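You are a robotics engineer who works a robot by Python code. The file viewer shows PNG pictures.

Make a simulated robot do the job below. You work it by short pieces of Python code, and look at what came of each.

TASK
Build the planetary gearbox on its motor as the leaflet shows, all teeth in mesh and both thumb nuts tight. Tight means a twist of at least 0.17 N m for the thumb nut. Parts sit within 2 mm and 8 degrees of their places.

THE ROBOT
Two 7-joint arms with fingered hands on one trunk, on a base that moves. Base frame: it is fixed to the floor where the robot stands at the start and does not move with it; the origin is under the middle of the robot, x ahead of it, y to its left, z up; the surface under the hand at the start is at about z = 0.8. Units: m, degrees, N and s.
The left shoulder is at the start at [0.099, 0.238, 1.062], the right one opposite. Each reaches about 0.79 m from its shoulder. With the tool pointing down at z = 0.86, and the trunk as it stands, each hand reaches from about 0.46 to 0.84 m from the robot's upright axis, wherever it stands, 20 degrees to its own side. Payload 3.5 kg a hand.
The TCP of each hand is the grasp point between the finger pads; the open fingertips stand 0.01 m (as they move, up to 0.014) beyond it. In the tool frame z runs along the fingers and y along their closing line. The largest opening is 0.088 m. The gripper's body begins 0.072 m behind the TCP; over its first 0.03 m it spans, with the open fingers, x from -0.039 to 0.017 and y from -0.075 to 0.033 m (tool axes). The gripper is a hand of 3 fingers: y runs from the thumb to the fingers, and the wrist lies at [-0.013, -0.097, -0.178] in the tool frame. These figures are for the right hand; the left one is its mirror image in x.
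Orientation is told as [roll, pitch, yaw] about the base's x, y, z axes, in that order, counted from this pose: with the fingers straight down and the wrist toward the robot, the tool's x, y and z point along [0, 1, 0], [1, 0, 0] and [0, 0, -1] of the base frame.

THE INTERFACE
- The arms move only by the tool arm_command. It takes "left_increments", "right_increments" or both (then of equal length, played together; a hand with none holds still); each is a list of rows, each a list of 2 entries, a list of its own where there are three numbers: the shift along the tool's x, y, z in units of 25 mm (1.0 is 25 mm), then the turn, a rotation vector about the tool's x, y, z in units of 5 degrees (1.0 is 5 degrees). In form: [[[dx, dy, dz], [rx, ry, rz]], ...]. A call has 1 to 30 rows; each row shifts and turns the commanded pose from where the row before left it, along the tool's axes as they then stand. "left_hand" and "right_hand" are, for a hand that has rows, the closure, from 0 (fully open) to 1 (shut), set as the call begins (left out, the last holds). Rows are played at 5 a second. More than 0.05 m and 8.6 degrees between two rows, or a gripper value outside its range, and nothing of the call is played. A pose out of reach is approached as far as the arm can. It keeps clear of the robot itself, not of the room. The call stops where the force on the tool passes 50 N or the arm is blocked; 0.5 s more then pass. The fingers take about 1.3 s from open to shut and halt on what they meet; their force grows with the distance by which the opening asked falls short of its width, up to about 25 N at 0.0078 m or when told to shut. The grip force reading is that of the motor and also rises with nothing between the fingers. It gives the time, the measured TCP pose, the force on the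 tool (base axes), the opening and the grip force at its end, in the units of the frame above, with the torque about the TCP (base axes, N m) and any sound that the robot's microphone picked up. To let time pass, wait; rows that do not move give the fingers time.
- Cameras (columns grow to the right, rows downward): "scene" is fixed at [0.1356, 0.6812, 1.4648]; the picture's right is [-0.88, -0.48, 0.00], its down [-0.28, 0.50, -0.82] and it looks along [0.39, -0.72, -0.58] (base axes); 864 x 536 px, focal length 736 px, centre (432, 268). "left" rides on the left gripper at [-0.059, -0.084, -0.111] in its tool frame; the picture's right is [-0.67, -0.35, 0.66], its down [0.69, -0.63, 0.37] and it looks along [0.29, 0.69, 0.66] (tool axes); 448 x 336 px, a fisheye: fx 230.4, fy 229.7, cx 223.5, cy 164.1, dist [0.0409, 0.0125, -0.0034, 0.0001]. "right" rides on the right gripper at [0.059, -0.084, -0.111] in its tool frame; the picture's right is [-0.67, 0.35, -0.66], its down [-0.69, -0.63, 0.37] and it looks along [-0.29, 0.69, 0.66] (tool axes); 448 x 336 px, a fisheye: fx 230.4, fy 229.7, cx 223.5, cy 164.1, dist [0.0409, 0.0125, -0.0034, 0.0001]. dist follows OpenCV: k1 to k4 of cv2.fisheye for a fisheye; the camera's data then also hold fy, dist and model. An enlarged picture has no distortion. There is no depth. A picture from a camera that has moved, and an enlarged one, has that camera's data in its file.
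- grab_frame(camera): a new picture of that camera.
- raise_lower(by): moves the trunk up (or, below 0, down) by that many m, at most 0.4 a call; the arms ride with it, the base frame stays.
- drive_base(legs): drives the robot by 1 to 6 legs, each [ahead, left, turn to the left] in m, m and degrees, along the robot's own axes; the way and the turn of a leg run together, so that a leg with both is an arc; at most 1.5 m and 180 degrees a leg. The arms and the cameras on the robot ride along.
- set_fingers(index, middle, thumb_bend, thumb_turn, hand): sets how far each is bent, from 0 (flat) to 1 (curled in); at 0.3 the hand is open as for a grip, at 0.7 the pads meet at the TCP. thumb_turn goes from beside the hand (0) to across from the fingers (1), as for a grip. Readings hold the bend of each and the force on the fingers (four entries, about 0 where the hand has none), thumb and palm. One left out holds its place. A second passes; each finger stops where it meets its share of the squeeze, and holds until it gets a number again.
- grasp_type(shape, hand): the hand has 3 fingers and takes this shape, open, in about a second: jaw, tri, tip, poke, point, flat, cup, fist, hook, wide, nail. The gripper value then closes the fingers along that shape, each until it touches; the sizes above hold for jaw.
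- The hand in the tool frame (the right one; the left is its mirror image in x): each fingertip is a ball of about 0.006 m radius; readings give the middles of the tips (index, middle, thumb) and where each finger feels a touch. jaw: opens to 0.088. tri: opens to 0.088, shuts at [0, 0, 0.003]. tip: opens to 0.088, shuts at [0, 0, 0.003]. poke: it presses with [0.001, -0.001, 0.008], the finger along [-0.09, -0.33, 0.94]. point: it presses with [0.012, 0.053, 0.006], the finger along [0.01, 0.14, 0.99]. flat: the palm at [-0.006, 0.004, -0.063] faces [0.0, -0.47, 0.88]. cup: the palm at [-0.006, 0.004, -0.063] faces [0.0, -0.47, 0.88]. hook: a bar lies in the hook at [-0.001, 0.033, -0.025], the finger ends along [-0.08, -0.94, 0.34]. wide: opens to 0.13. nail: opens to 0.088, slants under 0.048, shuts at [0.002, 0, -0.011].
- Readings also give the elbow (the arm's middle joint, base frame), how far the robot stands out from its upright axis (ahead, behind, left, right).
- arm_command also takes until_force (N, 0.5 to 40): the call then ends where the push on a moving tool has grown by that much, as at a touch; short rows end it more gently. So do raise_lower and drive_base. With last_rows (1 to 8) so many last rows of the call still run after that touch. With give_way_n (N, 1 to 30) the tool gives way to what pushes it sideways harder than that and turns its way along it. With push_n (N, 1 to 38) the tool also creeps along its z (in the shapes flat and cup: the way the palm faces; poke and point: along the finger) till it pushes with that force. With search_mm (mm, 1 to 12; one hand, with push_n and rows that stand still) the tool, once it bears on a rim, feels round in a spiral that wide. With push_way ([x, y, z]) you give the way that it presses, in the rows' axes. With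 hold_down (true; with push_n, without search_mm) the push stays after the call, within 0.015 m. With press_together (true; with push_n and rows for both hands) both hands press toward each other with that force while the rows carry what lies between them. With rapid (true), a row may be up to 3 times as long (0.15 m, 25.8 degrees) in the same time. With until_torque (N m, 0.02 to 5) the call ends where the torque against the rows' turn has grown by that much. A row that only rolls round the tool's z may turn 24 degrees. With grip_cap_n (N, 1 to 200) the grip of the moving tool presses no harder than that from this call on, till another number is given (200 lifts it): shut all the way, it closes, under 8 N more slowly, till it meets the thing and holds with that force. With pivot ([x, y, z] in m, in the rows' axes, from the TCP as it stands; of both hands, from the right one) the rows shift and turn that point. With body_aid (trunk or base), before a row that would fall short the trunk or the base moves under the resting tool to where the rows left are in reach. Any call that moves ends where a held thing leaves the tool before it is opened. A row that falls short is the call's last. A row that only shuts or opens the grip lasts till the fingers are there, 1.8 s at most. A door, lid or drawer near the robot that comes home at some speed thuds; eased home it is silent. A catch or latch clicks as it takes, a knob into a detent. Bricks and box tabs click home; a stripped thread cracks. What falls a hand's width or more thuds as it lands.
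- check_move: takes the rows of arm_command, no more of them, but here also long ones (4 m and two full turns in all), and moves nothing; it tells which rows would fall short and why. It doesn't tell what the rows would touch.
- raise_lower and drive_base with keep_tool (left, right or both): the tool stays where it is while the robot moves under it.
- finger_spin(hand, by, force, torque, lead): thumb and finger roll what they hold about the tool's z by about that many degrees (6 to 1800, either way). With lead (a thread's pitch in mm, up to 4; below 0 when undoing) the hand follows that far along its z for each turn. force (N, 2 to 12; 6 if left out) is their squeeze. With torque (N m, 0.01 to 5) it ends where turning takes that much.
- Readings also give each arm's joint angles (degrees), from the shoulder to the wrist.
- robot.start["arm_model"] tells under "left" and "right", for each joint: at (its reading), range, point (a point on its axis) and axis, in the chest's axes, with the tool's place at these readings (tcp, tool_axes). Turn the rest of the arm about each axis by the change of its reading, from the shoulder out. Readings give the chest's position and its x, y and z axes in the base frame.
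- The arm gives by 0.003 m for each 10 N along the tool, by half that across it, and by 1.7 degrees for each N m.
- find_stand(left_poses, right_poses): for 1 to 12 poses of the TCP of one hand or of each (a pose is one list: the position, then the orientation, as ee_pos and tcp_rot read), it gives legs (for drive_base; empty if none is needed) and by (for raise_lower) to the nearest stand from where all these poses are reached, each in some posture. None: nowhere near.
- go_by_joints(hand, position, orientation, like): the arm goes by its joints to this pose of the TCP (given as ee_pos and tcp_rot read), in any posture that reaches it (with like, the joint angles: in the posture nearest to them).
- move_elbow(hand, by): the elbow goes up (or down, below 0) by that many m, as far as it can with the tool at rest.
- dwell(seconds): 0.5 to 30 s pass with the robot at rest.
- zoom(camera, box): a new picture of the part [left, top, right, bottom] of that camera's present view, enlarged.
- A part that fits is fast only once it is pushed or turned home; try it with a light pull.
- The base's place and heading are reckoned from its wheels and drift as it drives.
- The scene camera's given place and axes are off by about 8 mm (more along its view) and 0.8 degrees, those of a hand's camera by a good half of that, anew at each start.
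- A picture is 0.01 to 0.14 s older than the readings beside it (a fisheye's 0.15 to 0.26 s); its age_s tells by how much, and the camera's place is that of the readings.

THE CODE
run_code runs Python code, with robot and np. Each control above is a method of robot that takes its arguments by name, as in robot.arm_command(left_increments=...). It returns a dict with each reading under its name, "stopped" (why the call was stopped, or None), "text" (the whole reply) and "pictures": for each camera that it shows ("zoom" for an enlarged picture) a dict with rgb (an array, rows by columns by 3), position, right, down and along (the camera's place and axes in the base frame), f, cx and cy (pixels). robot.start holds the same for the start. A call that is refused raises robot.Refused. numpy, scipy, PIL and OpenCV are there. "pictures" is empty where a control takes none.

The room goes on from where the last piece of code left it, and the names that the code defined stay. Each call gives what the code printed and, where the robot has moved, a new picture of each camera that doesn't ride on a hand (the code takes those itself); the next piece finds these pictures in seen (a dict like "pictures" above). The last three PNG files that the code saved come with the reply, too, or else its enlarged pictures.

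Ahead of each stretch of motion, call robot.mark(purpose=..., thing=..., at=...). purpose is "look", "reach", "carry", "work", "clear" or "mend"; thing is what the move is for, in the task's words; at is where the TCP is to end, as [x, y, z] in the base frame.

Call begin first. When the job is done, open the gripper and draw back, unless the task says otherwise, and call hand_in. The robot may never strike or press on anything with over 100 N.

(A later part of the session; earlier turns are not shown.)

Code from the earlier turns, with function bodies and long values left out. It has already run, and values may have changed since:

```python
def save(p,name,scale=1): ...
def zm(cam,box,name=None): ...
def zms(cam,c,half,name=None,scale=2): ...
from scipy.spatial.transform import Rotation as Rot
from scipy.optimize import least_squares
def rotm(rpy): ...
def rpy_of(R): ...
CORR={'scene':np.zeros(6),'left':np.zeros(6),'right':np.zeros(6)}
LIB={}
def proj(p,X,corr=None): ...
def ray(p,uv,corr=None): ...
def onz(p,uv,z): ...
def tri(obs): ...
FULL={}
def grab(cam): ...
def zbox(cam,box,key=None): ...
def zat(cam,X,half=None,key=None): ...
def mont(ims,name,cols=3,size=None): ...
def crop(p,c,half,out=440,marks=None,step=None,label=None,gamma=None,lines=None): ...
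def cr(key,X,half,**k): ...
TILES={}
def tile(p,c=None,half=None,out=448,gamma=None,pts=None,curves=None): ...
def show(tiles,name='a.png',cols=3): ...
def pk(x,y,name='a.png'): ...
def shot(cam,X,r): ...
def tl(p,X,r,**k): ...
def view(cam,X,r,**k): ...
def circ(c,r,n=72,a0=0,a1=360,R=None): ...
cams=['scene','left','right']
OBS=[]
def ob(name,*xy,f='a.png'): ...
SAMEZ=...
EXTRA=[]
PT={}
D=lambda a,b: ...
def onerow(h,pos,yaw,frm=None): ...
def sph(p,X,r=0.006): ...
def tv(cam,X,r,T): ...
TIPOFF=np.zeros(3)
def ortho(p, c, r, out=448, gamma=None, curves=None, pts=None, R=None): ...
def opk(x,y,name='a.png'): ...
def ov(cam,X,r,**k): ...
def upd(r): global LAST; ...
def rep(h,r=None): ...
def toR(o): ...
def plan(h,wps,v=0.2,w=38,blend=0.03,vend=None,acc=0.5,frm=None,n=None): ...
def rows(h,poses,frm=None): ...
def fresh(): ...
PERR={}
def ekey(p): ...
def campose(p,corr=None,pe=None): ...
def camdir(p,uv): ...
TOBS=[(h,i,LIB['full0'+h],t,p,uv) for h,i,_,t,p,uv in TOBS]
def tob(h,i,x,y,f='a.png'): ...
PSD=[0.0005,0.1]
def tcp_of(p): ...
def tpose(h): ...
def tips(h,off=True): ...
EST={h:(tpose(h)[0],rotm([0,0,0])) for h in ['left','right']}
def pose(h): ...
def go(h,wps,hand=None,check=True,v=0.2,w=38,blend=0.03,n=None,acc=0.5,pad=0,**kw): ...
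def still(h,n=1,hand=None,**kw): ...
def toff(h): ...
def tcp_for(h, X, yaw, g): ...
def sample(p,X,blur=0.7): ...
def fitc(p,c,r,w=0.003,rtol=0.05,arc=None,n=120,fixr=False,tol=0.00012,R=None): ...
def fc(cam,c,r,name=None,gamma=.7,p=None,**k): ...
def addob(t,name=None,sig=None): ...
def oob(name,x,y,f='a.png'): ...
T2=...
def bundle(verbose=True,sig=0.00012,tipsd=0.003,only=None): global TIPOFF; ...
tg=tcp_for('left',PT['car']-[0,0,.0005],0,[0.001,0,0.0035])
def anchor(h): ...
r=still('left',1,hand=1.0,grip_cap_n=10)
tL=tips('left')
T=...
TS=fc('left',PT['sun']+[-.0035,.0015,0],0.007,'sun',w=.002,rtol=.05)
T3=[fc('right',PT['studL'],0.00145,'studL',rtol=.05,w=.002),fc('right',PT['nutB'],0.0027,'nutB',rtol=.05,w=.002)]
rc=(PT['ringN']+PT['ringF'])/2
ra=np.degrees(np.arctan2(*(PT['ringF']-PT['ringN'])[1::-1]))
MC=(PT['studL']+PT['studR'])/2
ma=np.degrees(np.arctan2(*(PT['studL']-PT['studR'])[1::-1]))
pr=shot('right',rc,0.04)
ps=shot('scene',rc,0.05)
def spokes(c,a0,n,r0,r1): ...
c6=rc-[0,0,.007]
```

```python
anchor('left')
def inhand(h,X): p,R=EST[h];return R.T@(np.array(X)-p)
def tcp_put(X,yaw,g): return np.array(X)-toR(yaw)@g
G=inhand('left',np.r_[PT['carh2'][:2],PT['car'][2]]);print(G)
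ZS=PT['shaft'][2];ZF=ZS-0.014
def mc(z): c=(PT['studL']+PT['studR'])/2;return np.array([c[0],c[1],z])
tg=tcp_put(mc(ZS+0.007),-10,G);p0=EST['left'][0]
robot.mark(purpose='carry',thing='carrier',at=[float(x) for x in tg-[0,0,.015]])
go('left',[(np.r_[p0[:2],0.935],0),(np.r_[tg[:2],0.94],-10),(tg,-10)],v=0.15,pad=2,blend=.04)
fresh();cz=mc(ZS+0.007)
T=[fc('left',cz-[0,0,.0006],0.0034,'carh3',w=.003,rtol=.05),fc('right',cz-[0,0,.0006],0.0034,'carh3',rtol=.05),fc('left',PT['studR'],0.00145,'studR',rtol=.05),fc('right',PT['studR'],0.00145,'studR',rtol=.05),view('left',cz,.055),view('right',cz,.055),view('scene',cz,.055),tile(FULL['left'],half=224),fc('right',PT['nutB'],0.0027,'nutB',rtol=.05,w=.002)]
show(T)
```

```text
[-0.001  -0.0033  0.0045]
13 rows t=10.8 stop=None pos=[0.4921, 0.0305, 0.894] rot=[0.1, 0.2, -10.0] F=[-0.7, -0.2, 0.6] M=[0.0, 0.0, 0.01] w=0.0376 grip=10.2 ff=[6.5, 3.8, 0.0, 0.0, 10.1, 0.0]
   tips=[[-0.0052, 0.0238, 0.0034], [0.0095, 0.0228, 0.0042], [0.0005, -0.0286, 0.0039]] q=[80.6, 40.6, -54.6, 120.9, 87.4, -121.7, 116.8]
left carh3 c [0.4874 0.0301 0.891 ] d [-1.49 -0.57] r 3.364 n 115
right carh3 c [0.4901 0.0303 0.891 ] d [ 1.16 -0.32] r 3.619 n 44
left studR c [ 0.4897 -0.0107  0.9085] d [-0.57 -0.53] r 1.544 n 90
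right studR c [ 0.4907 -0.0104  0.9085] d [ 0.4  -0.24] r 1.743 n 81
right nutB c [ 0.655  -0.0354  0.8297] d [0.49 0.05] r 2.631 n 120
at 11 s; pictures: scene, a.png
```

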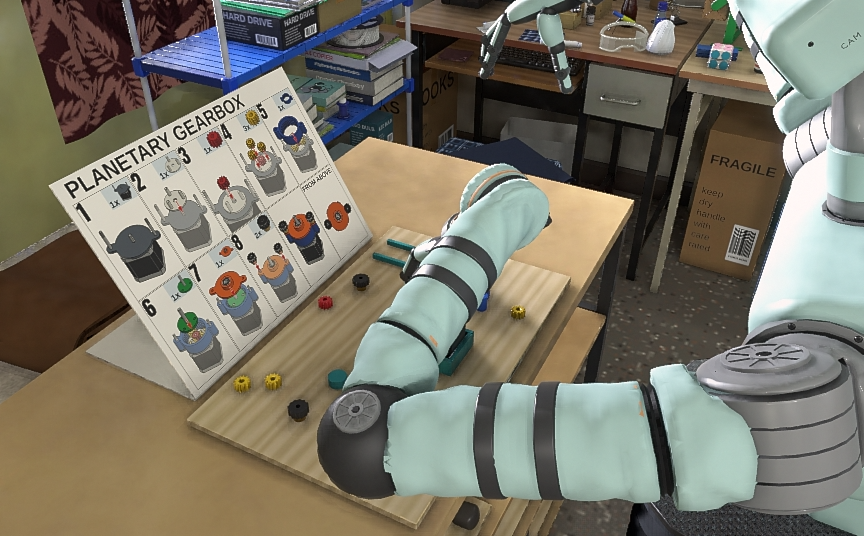

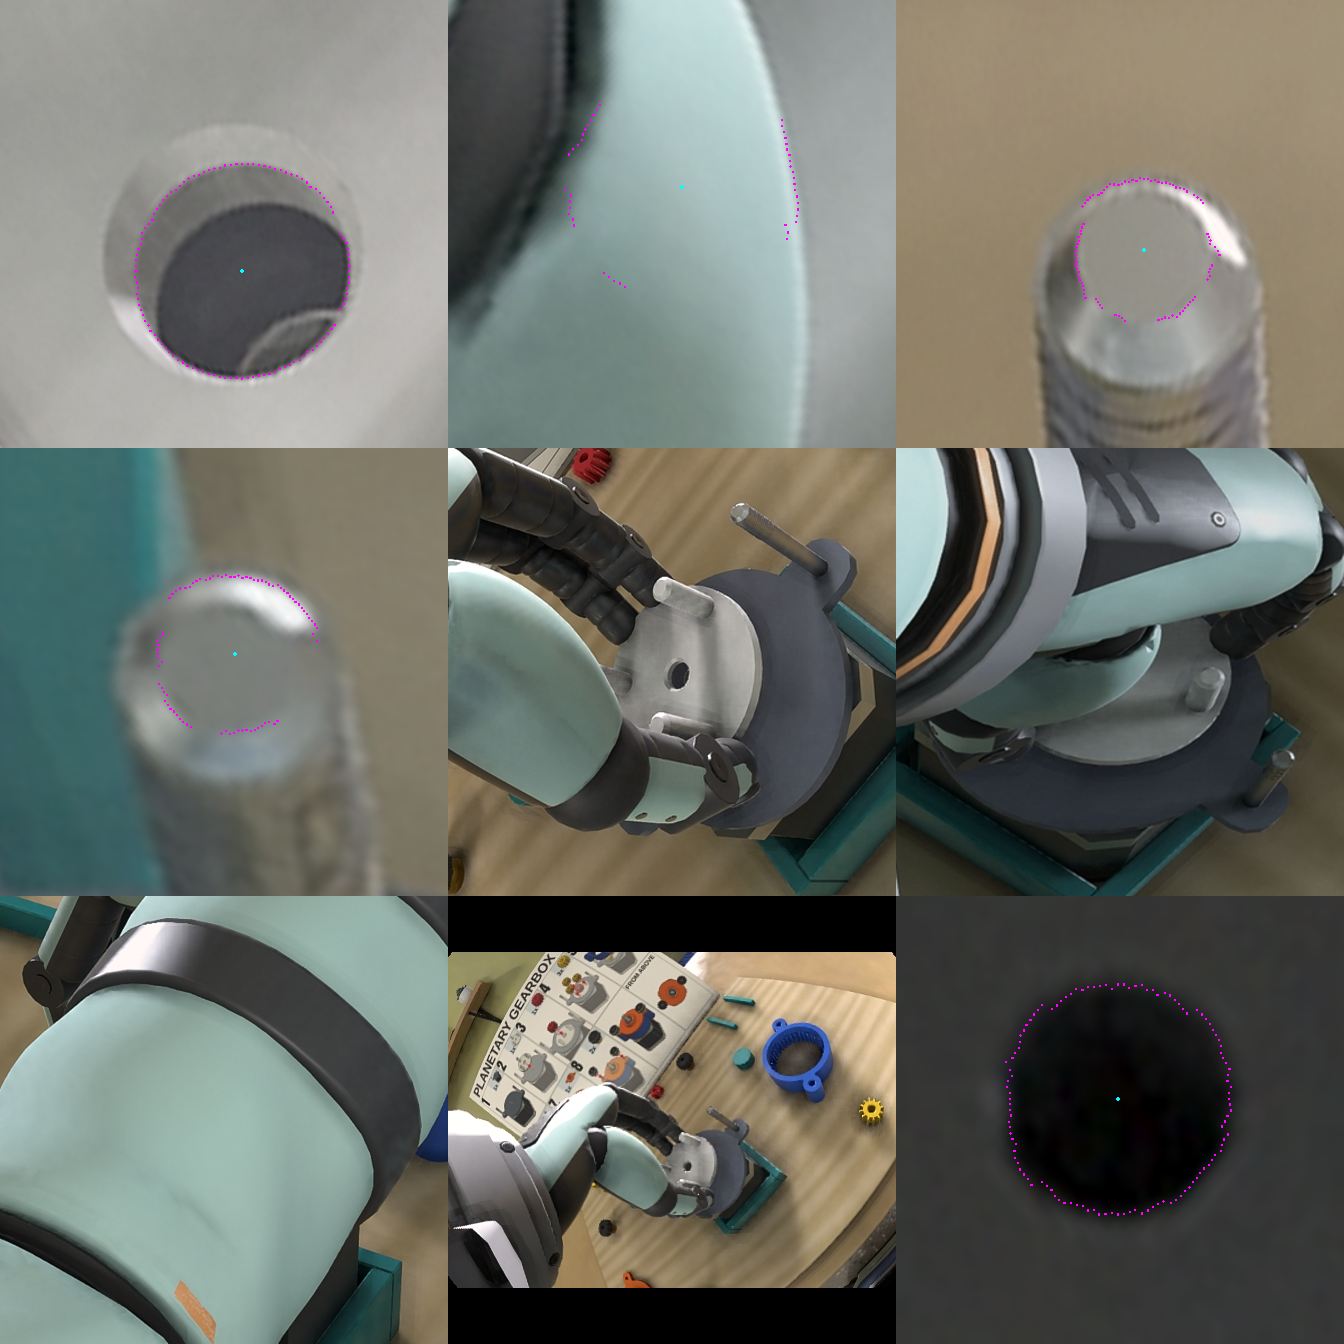

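```python
LM={'nutA':0.00265,'nutB':0.00265,'y1':0.0071,'y2':0.0071,'y3':0.0071,'sun':0.00707,'studL':0.00145,'studR':0.00145,'ringN':0.0037,'ringF':0.0037}
def solve_pose(cam,obs,sig=0.0001):
    p0=obs[0][1];k=ekey(p0)
    def res(e):
        r=[]
        for n,p,uv in obs:
            C,R=campose(p,None,e);d=R@camdir(p,uv);v=PT[n]-C;r+=list((v-d*(v@d))/sig)
        return np.r_[r,e[:3]/0.0012,e[3:]/np.radians(0.12)]
    s=least_squares(res,PERR.get(k,np.zeros(6)),x_scale=.001,loss='soft_l1',f_scale=1.5);PERR[k]=s.x
    r=res(s.x);sd=np.sqrt(np.diag(np.linalg.inv(s.jac.T@s.jac)))
    print(cam,'pose err',np.round(s.x[:3]*1000,2),np.round(np.degrees(s.x[3:]),2),'sd',np.round(sd[:3]*1000,2),'res',{o[0]:round(float(np.linalg.norm(r[3*i:3*i+3]))*sig*1000,2) for i,o in enumerate(obs)})
    return [np.linalg.norm(r[3*i:3*i+3])*sig for i in range(len(obs))]
def localize(cam,names,w=0.004,add=True,name='c.png'):
    pics={n:shot(cam,PT[n],(LM[n]+w)*1.25) for n in names}
    for ww in (w,0.0008):
        obs=[];tt=[]
        for n in names:
            cc,rr,E=fitc(pics[n],PT[n],LM[n],w=ww,rtol=0 if ww<w else .02,fixr=LM[n]<.002)
            if len(E)>35: obs.append((n,pics[n],proj(pics[n],cc)))
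            if ww<w: tt.append((n,cc,rr,E))
        rs=solve_pose(cam,obs)
    if add: OBS.extend(o for o,r in zip(obs,rs) if r<0.0005)
    show([ortho(pics[n],PT[n],LM[n]*1.3+.001,out=224,gamma=.7,curves=[E],pts=[PT[n]]) for n,cc,rr,E in tt],name,cols=6)
localize('left',['nutA','nutB','y3','ringN','ringF','studR'])
pa=lambda c,a,r=0.018,dz=0: np.array(c)+[r*np.cos(np.radians(a)),r*np.sin(np.radians(a)),dz]
T=[fc('left',cz-[0,0,.0006],0.0034,'carh3',w=.003,rtol=.05),fc('left',cz,0.0041,'car3',w=.003,rtol=.03),fc('left',pa(cz,-73,dz=.0173),.002,'pA',rtol=.15),fc('left',pa(cz,167,dz=.0173),.002,'pC',rtol=.15),fc('left',cz,0.0229,'rim',w=.002,rtol=.02),fc('left',mc(ZF),0.0337,'flange',w=.002,rtol=.02)]
show(T)
```

```text
left pose err [0.2  0.43 0.69] [-0.02 -0.07  0.01] sd [0.08 0.08 0.11] res {'nutA': 0.06, 'nutB': 0.09, 'y3': 0.09, 'ringN': 0.11, 'ringF': 0.15, 'studR': 0.09}
left pose err [0.2  0.44 0.7 ] [-0.02 -0.07  0.01] sd [0.08 0.08 0.11] res {'nutA': 0.06, 'nutB': 0.09, 'y3': 0.08, 'ringN': 0.11, 'ringF': 0.15, 'studR': 0.09}
left carh3 c [0.4882 0.0308 0.891 ] d [-0.76  0.12] r 3.391 n 118
left car3 c [0.4883 0.0309 0.8916] d [-0.6   0.27] r 4.011 n 57
left pA c [0.4943 0.0146 0.9089] d [0.12 1.14] r 1.958 n 77
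left pC c [0.4708 0.0348 0.9089] d [-0.57  0.13] r 2.048 n 91
left rim c [0.487  0.0307 0.8916] d [-1.88  0.03] r 23.115 n 43
left flange c [0.4874 0.0292 0.8706] d [-1.51 -1.45] r 34.087 n 38
at 11 s; pictures: c.png, a.png
```

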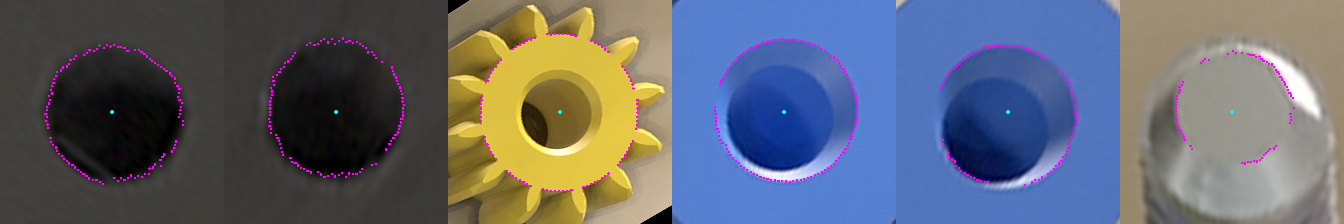

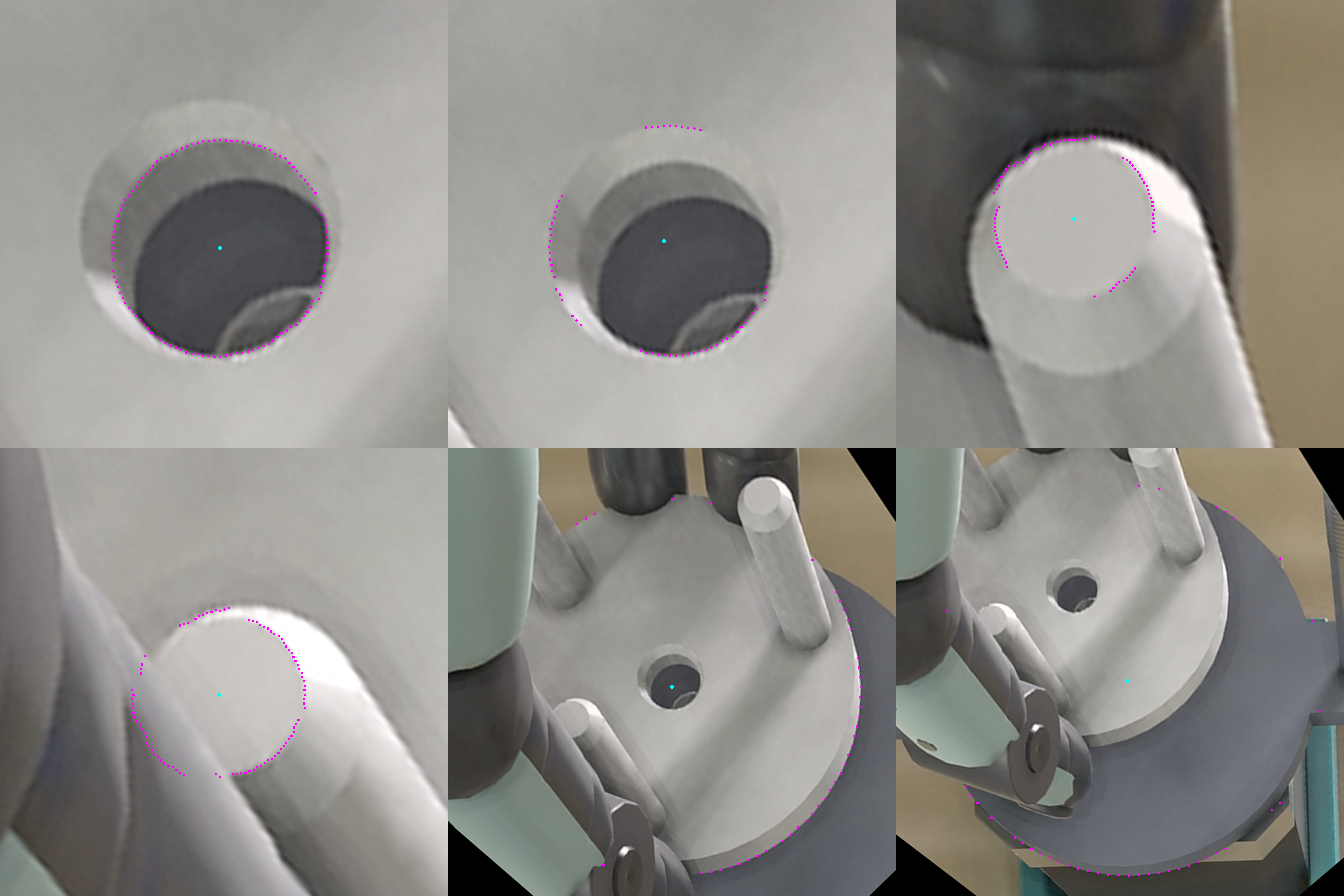

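```python
def ouv(x,y,f='a.png'):
    tiles,cols,w=TILES[f];t=tiles[int(y//w)*cols+int(x//w)];return t['p'],proj(t['p'],opk(x,y,f))
def tuv(t): return t['p'],proj(t['p'],t['cc'])
def rigid(obs,c0,yaw0,tilt_sd=3,z_sd=0.002,sig=0.0001,yaw_sd=30):
    """obs: (model point, picture, uv). Returns centre, R."""
    def RR(x): return Rot.from_rotvec([x[3],x[4],0]).as_matrix()@Rot.from_rotvec([0,0,x[5]]).as_matrix()
    rays=[ray(p,uv) for m,p,uv in obs]
    def res(x):
        R=RR(x);r=[]
        for (m,p,uv),(C,d) in zip(obs,rays):
            v=x[:3]+R@np.array(m)-C;r+=list((v-d*(v@d))/sig)
        return np.r_[r,x[3:5]/np.radians(tilt_sd),(x[2]-c0[2])/z_sd,(x[5]-np.radians(yaw0))/np.radians(yaw_sd)]
    s=least_squares(res,np.r_[c0,0,0,np.radians(yaw0)],x_scale=.001);x=s.x;sd=np.sqrt(np.diag(np.linalg.inv(s.jac.T@s.jac)));r=res(x)
    print('c',np.round(x[:3],5),'d',np.round((x[:3]-c0)*1000,2),'sd',np.round(sd[:3]*1000,2),'tilt/yaw',np.round(np.degrees(x[3:]),2),'sd',np.round(np.degrees(sd[3:]),2),'res',[round(float(np.linalg.norm(r[3*i:3*i+3]))*sig*1000,2) for i in range(len(obs))])
    return x[:3],RR(x)
oL=[([0,0,-.0008],*tuv(T[0])),(pa([0,0,0],-120,.01792,.0173),*ouv(1075,218)),(pa([0,0,0],120,.01792,.0173),*ouv(222,692))]
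localize('right',['nutB','y3','ringN','ringF','studR'],w=.002)
T=[fc('right',pa(cz,-73,dz=.0173),.002,'pA',rtol=.05),ov('right',cz,.028),ov('left',cz,.028)]
show(T)
print(tpose('left')[0],EST['left'][0])
c,R=rigid(oL+[(pa([0,0,0],-120,.01792,.0173),*tuv(T[0]))],cz,47)
```

```text
right pose err [-0.76  0.87 -1.54] [-0.15 -0.18  0.  ] sd [0.31 0.39 0.34] res {'nutB': 0.06, 'y3': 0.06, 'ringN': 0.08, 'ringF': 0.02, 'studR': 0.12}
right pose err [-0.75  0.8  -1.55] [-0.14 -0.17  0.  ] sd [0.31 0.38 0.34] res {'nutB': 0.06, 'y3': 0.05, 'ringN': 0.08, 'ringF': 0.03, 'studR': 0.11}
right pA c [0.4942 0.0147 0.9089] d [-0.02  1.26] r 1.96 n 106
[0.4928 0.0315 0.8951] [0.4923 0.0311 0.8961]
c [0.4885 0.031  0.8913] d [-0.37  0.4  -0.38] sd [0.25 0.13 0.28] tilt/yaw [-1.51  0.19 48.55] sd [0.32 0.33 0.34] res [0.06, 0.02, 0.18, 0.23]
at 11 s; pictures: c.png, a.png
```

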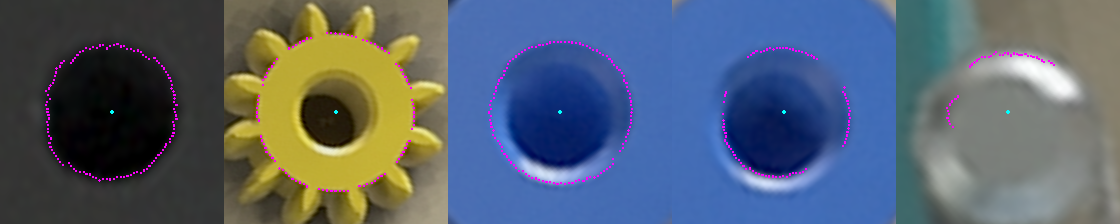

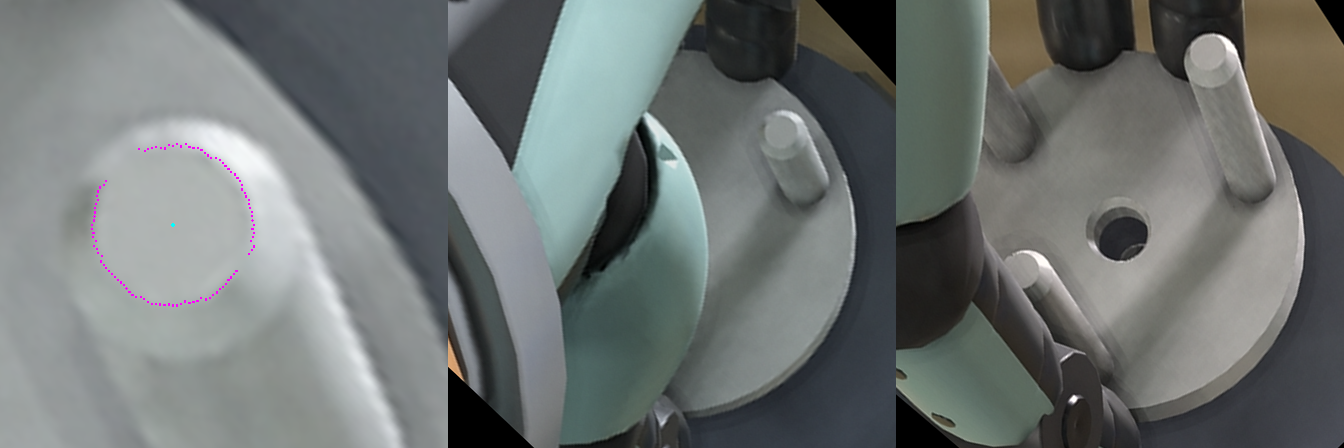

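```python
anchor('left')
Rz=lambda a: Rot.from_euler('z',a,degrees=True).as_matrix()
def retarget(h,c,R,ct,Rt):
    p,Q=EST[h];Dm=Rt@R.T;return np.array(ct)+Dm@(p-c),Dm@Q
p1,Q1=retarget('left',c,R,mc(c[2]-.001),Rz(46.9))
go('left',[(p1,Q1),(p1-[0,0,.012],Q1)],v=0.015,blend=.0005,until_force=4,pad=2)
fresh();cz=mc(c[2]-.013)
show([ov('left',cz,.028),view('left',cz,.04),view('right',cz,.04)])
```

```text
7 rows t=12.4 stop=None pos=[0.4925, 0.0303, 0.883] rot=[1.4, 0.3, -11.3] F=[0.3, 0.2, -0.4] M=[0.0, -0.01, -0.02] w=0.0376 grip=10.3 ff=[6.6, 3.8, 0.0, 0.1, 10.1, 0.0]
   tips=[[-0.0048, 0.0232, 0.0027], [0.0095, 0.0228, 0.0042], [0.0005, -0.0286, 0.0039]] q=[79.4, 39.8, -55.6, 120.4, 85.0, -120.9, 114.5]
at 12 s; pictures: scene, a.png
```

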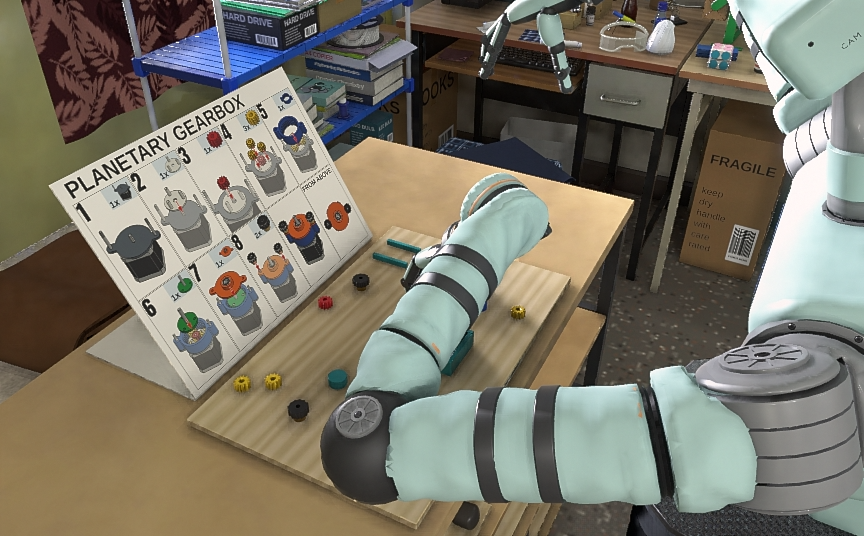

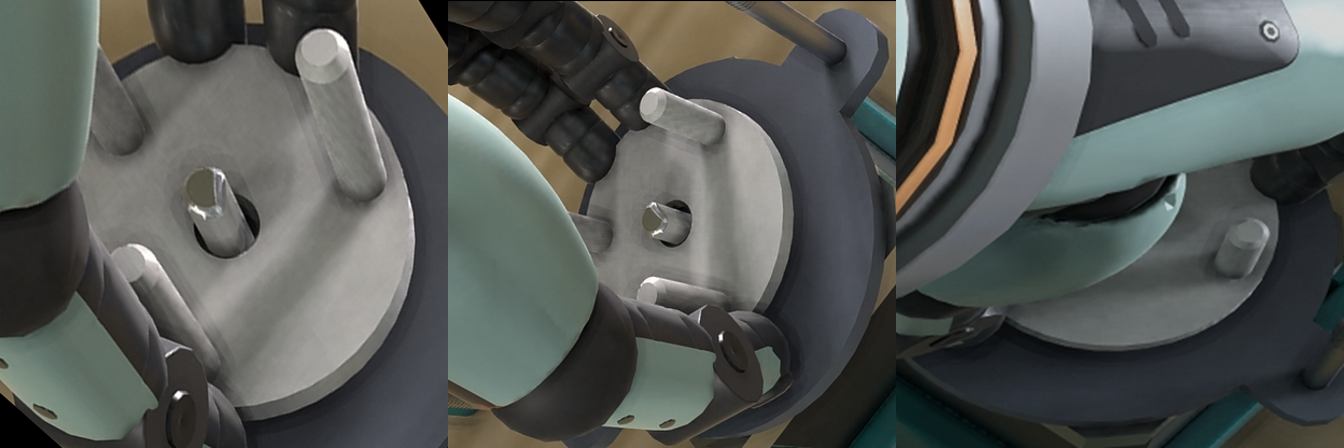

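```python
print([l for l in LAST['text'].split('\n') if 'allow' in l])
def chk(h,seq):
    ps=[(np.array(a,float),toR(o)) for a,o in seq];t=robot.check_move(**{h+'_increments':rows(h,ps)})['text'];print(h,t.split('\n')[0][:400])
m=mc(0.885)
chk('left',[(m+[0,0,.06],-10),([0.67,0.025,0.87],-93),([0.67,0.025,0.824],-93),([0.67,0.025,0.9],-93),(m+[0,0,.05],0),(m,32),(m,40)])
chk('left',[(m+[0,0,.06],-10),(m+[-.018,0,0],-100),(m+[-.018,0,0],-120)])
f0s,f0l,f0r=LIB['full0scene'],LIB['full0left'],LIB['full0right']
print(tri([(f0s,(50,183)),(f0l,(181.5,36))]),tri([(f0s,(196,398)),(f0l,(277,118)),(f0r,(71,64))]),tri([(f0s,(282,67)),(f0r,(280,98))]))
```

```text
["left joints allow a turn about the tool's z of: [150.0, -40.0]"]
left left hand would fall short: row 3 (row 3: the arm is stretched; short by 0.046 m and 0.0 degrees; another posture of the arm reaches the last pose; with body_aid the robot looks for a place from which the rows are in reach)
left every row is in reach
(array([0.8611, 0.2493, 1.0627]), [0.000990669161042008, 0.000990669161042006]) (array([0.7102, 0.2447, 0.8039]), [0.0007882972248143593, 0.0011845856619941708, 0.0007532311439944427]) (array([ 0.8712, -0.1664,  1.0618]), [0.0011652003422629711, 0.0011652003422628879])
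at 12 s; pictures: scene
```

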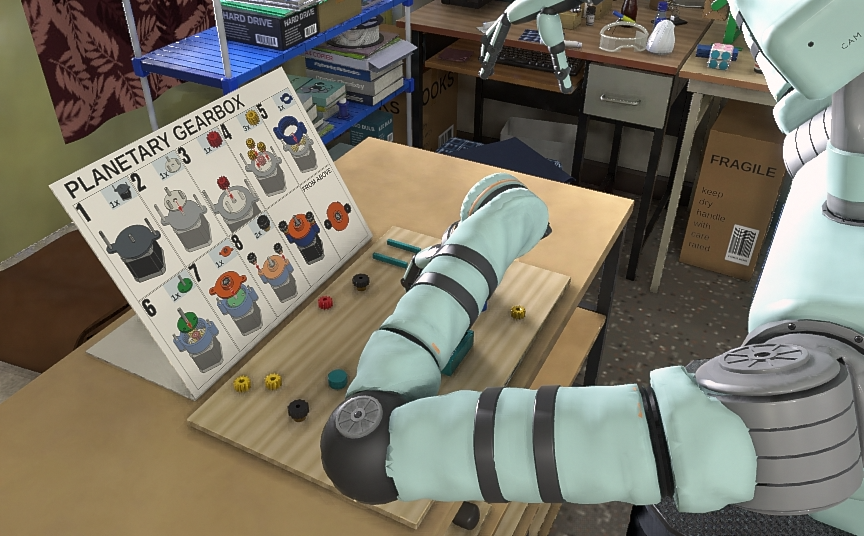

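```python
Lp=[[0.673,0.025,0.823,0,0,-93],[0.489,0.03,0.885,0,0,32],[0.667,0.208,0.823,0,0,-10],[0.47,0.03,0.885,0,0,-95],[0.409,0.1415,0.845,0,0,-45],[0.4585,0.223,0.825,0,0,-20],[0.5755,0.213,0.83,0,0,-20]]
Rp=[[0.429,-0.09,0.823,0,0,10],[0.516,-0.102,0.828,0,0,57],[0.654,-0.035,0.83,0,0,20],[0.49,0.03,0.89,0,0,2]]
r=robot.find_stand(left_poses=Lp,right_poses=Rp);print(r['text'])
r=robot.find_stand(left_poses=Lp[:2]);print(r['text'])
for yw in (-70,-80,-93):
    chk('left',[(m+[0,0,.06],-10),([0.6,0.025,0.92],-50),([0.673,0.025,0.87],yw),([0.673,0.025,0.85],yw),([0.673,0.025,0.823],yw)])
```

```text
legs: [[0.075, 0.075, 0.0], [0.0, 0.0, -15.0]]
by: 0.1
legs: [[0.075, -0.075, 0.0]]
by: -0.1
left every row is in reach
left every row is in reach
left left hand would fall short: row 3, 4, 5 (row 3: the arm is stretched; short by 0.003 m and 1.0 degrees; the last pose is in reach with the trunk moved by -0.1 m; with body_aid the robot looks for a place from which the rows are in reach)
at 12 s; pictures: scene
```

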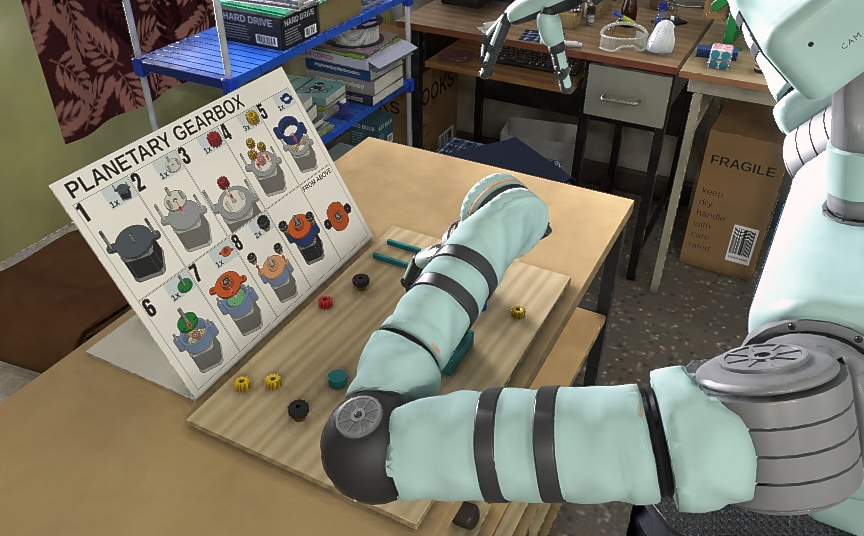

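```python
def lean(yaw,ay=0,ax=0): return rotm([0,0,yaw])@Rot.from_euler('yx',[ay,ax],degrees=True).as_matrix()
print(lean(-93,8)@np.array([0.013,-0.097,-0.178]),lean(-93,0)@np.array([0.013,-0.097,-0.178]))
for a in (6,8,12):
    chk('left',[(m+[0,0,.06],-10),([0.6,0.025,0.92],lean(-50,a)),([0.673,0.025,0.87],lean(-93,a)),([0.673,0.025,0.85],lean(-93,a)),([0.683,0.025,0.823],lean(-93,a)),([0.66,0.025,0.9],lean(-93,a)),([0.58,0.025,0.93],lean(-30,a)),(m+[0,0,.05],lean(15,a)),(m+[0,0,.02],lean(32,a)),(m,lean(32,a)),(m,lean(38,a))])
```

```text
[-0.0068  0.0975  0.1781] [0.0181 0.0962 0.178 ]
left every row is in reach
left every row is in reach
left every row is in reach
at 12 s; pictures: scene
```

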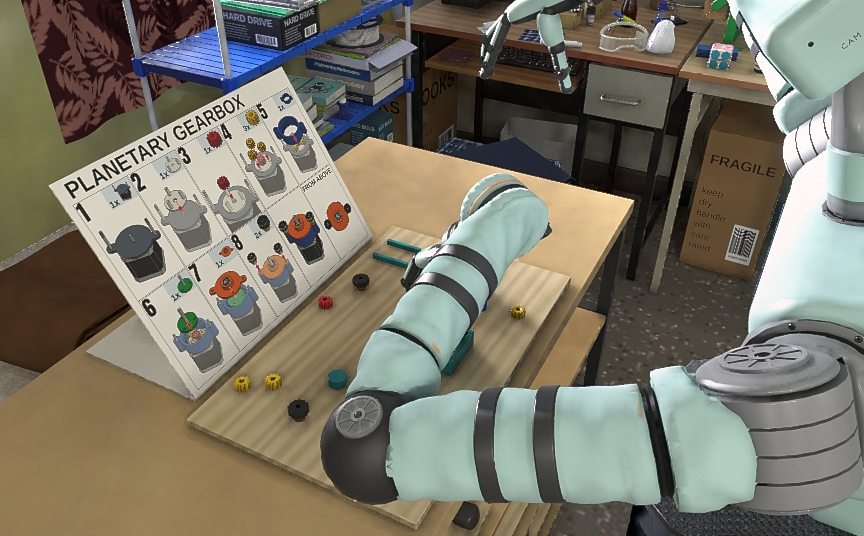

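```python
p1,Q1=retarget('left',cz,Rz(46.9),cz-[0,0,.0003],Rz(61.9))
go('left',[(p1,Q1)],w=25,pad=1)
robot.mark(purpose='clear',thing='carrier',at=[float(x) for x in p1+[0,0,.05]])
still('left',2,hand=0.33)
hov=np.array([0.668,0.027,0.875])
robot.mark(purpose='reach',thing='sun gear',at=[0.672,0.025,0.824])
go('left',[(p1+[0,0,.06],3),(hov+[-.02,0,.05],lean(-80,7)),(hov,lean(-93,8))],v=0.18,blend=.035,hand=0.33)
r=upd(robot.grasp_type(shape='tip',hand='left'));rep('left');print(r['text'])
fresh();tL=tips('left')
show([view('right',mc(ZF+.01),.05),view('scene',mc(ZF+.01),.05),tile(FULL['left'],half=224),tv('left',tL.mean(0),.06,tL),tv('right',tL.mean(0),.07,tL),tv('scene',tL.mean(0),.07,tL)])
```

```text
7 rows t=13.9 stop=None pos=[0.4931, 0.0311, 0.8815] rot=[1.5, -0.1, 3.2] F=[0.2, -0.8, 2.4] M=[0.0, -0.03, -0.02] w=0.0377 grip=10.1 ff=[6.9, 5.6, 0.0, 0.1, 11.1, 0.1]
   tips=[[-0.0048, 0.0232, 0.0027], [0.0089, 0.0231, 0.0025], [0.0005, -0.0286, 0.0039]] q=[86.1, 38.4, -62.7, 118.5, 92.9, -130.8, 138.2]
t=15.5 stop=None pos=[0.493, 0.0312, 0.881] rot=[1.5, -0.1, 3.1] F=[-0.1, -0.4, 0.3] M=[0.01, 0.02, -0.01] w=0.0599 grip=0.2 ff=[0.0, 0.1, 0.1, 0.1, 0.0, 0.0]
   tips=[[-0.0053, 0.0352, 0.0029], [0.0105, 0.0356, 0.0031], [0.0002, -0.0371, 0.0027]] q=[86.0, 38.4, -62.7, 118.5, 92.8, -130.8, 138.2]
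17 rows t=19.7 stop=None pos=[0.6693, 0.0249, 0.8738] rot=[8.0, -0.2, -92.8] F=[0.1, 0.5, -0.5] M=[0.02, -0.03, -0.01] w=0.0601 grip=0.0 ff=[0.0, 0.0, 0.1, 0.1, 0.1, 0.1]
   tips=[[-0.0053, 0.0352, 0.0029], [0.0105, 0.0356, 0.0031], [0.0006, -0.0363, 0.0027]] q=[85.1, 20.5, -27.8, 46.6, 106.1, -98.6, -35.0]
t=20.6 stop=None pos=[0.6693, 0.025, 0.8739] rot=[8.0, -0.2, -92.8] F=[-0.4, -0.2, -0.1] M=[0.04, 0.01, -0.03] w=0.0799 grip=0.0 ff=[0.0, 0.1, 0.0, 0.0, 0.0, 0.1]
   tips=[[0.0005, 0.0472, 0.0023], [0.0068, -0.0026, -0.0353], [0.0003, -0.0491, 0.0007]] q=[85.1, 20.6, -27.8, 46.6, 106.1, -98.6, -35.0]
time_s: 20.6
left_ee_pos: [0.6693, 0.025, 0.8739]
left_tcp_rot: [8.0, -0.2, -92.8]
left_ft_force: [-0.4, -0.2, -0.1]
left_moment: [0.04, 0.01, -0.03]
left_width: 0.0799
left_finger_force: 0.0
left_shape: tip
left_bend: [0.31, 0.9, 0.36, 0.98]
left_finger forces: [0.0, 0.1, 0.0, 0.0, 0.0, 0.1]
left_fingertips: [[0.0005, 0.0472, 0.0023], [0.0068, -0.0026, -0.0353], [0.0003, -0.0491, 0.0007]]
left_joint angles: [85.1, 20.6, -27.8, 46.6, 106.1, -98.6, -35.0]
left_elbow: [0.4025, 0.2388, 0.9974]
right_ee_pos: [0.4503, -0.0945, 1.1513]
right_tcp_rot: [0.0, 0.2, 0.0]
right_ft_force: [0.7, -0.5, 0.7]
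right_moment: [0.0, 0.01, 0.01]
right_width: 0.0875
right_finger_force: 0.1
right_shape: jaw
right_bend: [0.3, 0.3, 0.3, 0.97]
right_finger forces: [0.0, 0.0, 0.1, 0.1, 0.0, 0.1]
right_fingertips: [[0.0055, 0.049, 0.0022], [-0.0093, 0.05, 0.003], [0.0002, -0.0496, 0.0006]]
right_joint angles: [138.8, 66.6, -75.2, 114.2, -119.6, 112.7, -138.1]
right_elbow: [0.2909, -0.3846, 1.268]
trunk travel left (down, up): [-0.15, 0.305]
robot x, y, heading: [0.001, 0.0, -0.1]
stands out: [0.716, 0.233, 0.315, 0.441]
chest position: [0.0486, -0.0008, 1.0667]
chest axes: [[0.9691, 0.0001, -0.2465], [0.0, 1.0, 0.0004], [0.2465, -0.0003, 0.9691]]
at 25 s; pictures: scene, a.png
```

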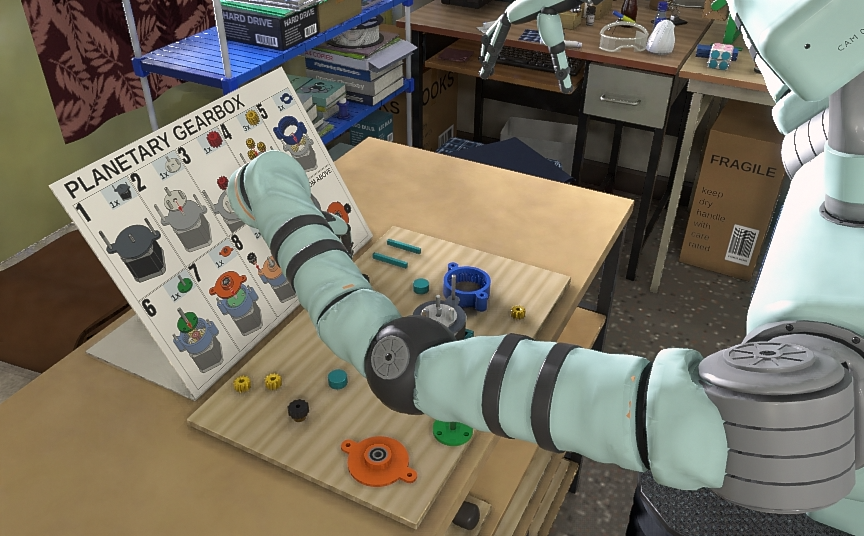

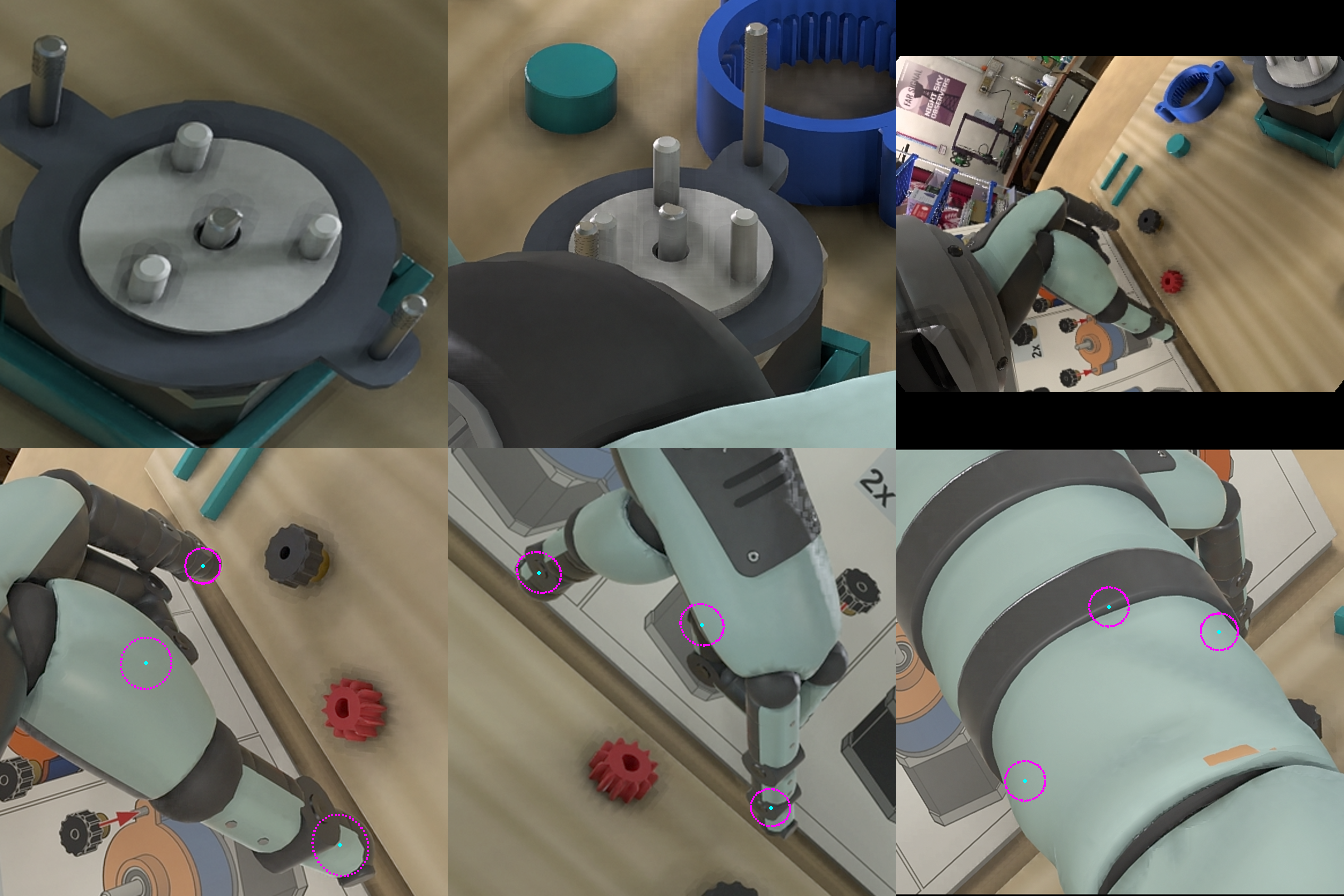

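```python
localize('left',['nutB','sun','ringN','ringF'],name='b.png')
localize('right',['nutA','sun','y3','ringN','ringF','studL','studR'],name='c.png')
tL=tips('left');cz=mc(ZF+.003)
T=[fc('right',pa(cz,a,dz=.0173),.002,f'p{a}',rtol=.03,w=.002) for a in (62,182,302)]+[fc('scene',pa(cz,a,dz=.0173),.002,f'p{a}',rtol=.03,w=.002) for a in (62,182,302)]
show(T+[tv('right',tL[0],.02,tL),tv('right',tL[2],.02,tL),tv('left',tL[0],.02,tL)])
print(tpose('left')[0],EST['left'][0],rpy_of(tpose('left')[1]))
```

```text
left pose err [-1.32 -2.84  1.07] [ 0.01 -0.05 -0.02] sd [0.23 0.19 0.29] res {'nutB': 0.17, 'sun': 0.05, 'ringN': 0.12, 'ringF': 0.4}
left pose err [-1.32 -2.84  1.07] [ 0.01 -0.05 -0.02] sd [0.23 0.19 0.29] res {'nutB': 0.17, 'sun': 0.05, 'ringN': 0.12, 'ringF': 0.4}
right pose err [-0.03  0.07 -0.57] [-0.02 -0.03 -0.05] sd [0.22 0.21 0.21] res {'nutA': 0.12, 'sun': 0.25, 'y3': 0.05, 'ringN': 0.14, 'ringF': 0.11, 'studL': 0.03, 'studR': 0.05}
right pose err [-0.04  0.07 -0.57] [-0.02 -0.03 -0.05] sd [0.22 0.21 0.21] res {'nutA': 0.12, 'sun': 0.25, 'y3': 0.05, 'ringN': 0.14, 'ringF': 0.11, 'studL': 0.03, 'studR': 0.05}
right p62 c [0.4974 0.0473 0.8909] d [-0.    0.74] r 2.264 n 67
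right p182 c [0.4708 0.0305 0.8909] d [-0.16  0.51] r 1.979 n 109
right p302 c [0.4984 0.016  0.8909] d [-0.1   0.63] r 1.971 n 111
scene p62 c [0.4968 0.0477 0.8909] d [-0.59  1.15] r 1.978 n 83
scene p182 c [0.4706 0.031  0.8909] d [-0.35  0.96] r 2.019 n 89
scene p302 c [0.4981 0.0166 0.8909] d [-0.37  1.25] r 1.99 n 99
[0.6676 0.0232 0.8752] [0.668 0.027 0.875] [  8.1231  -0.3109 -92.8417]
at 39 s; pictures: b.png, c.png, a.png
```

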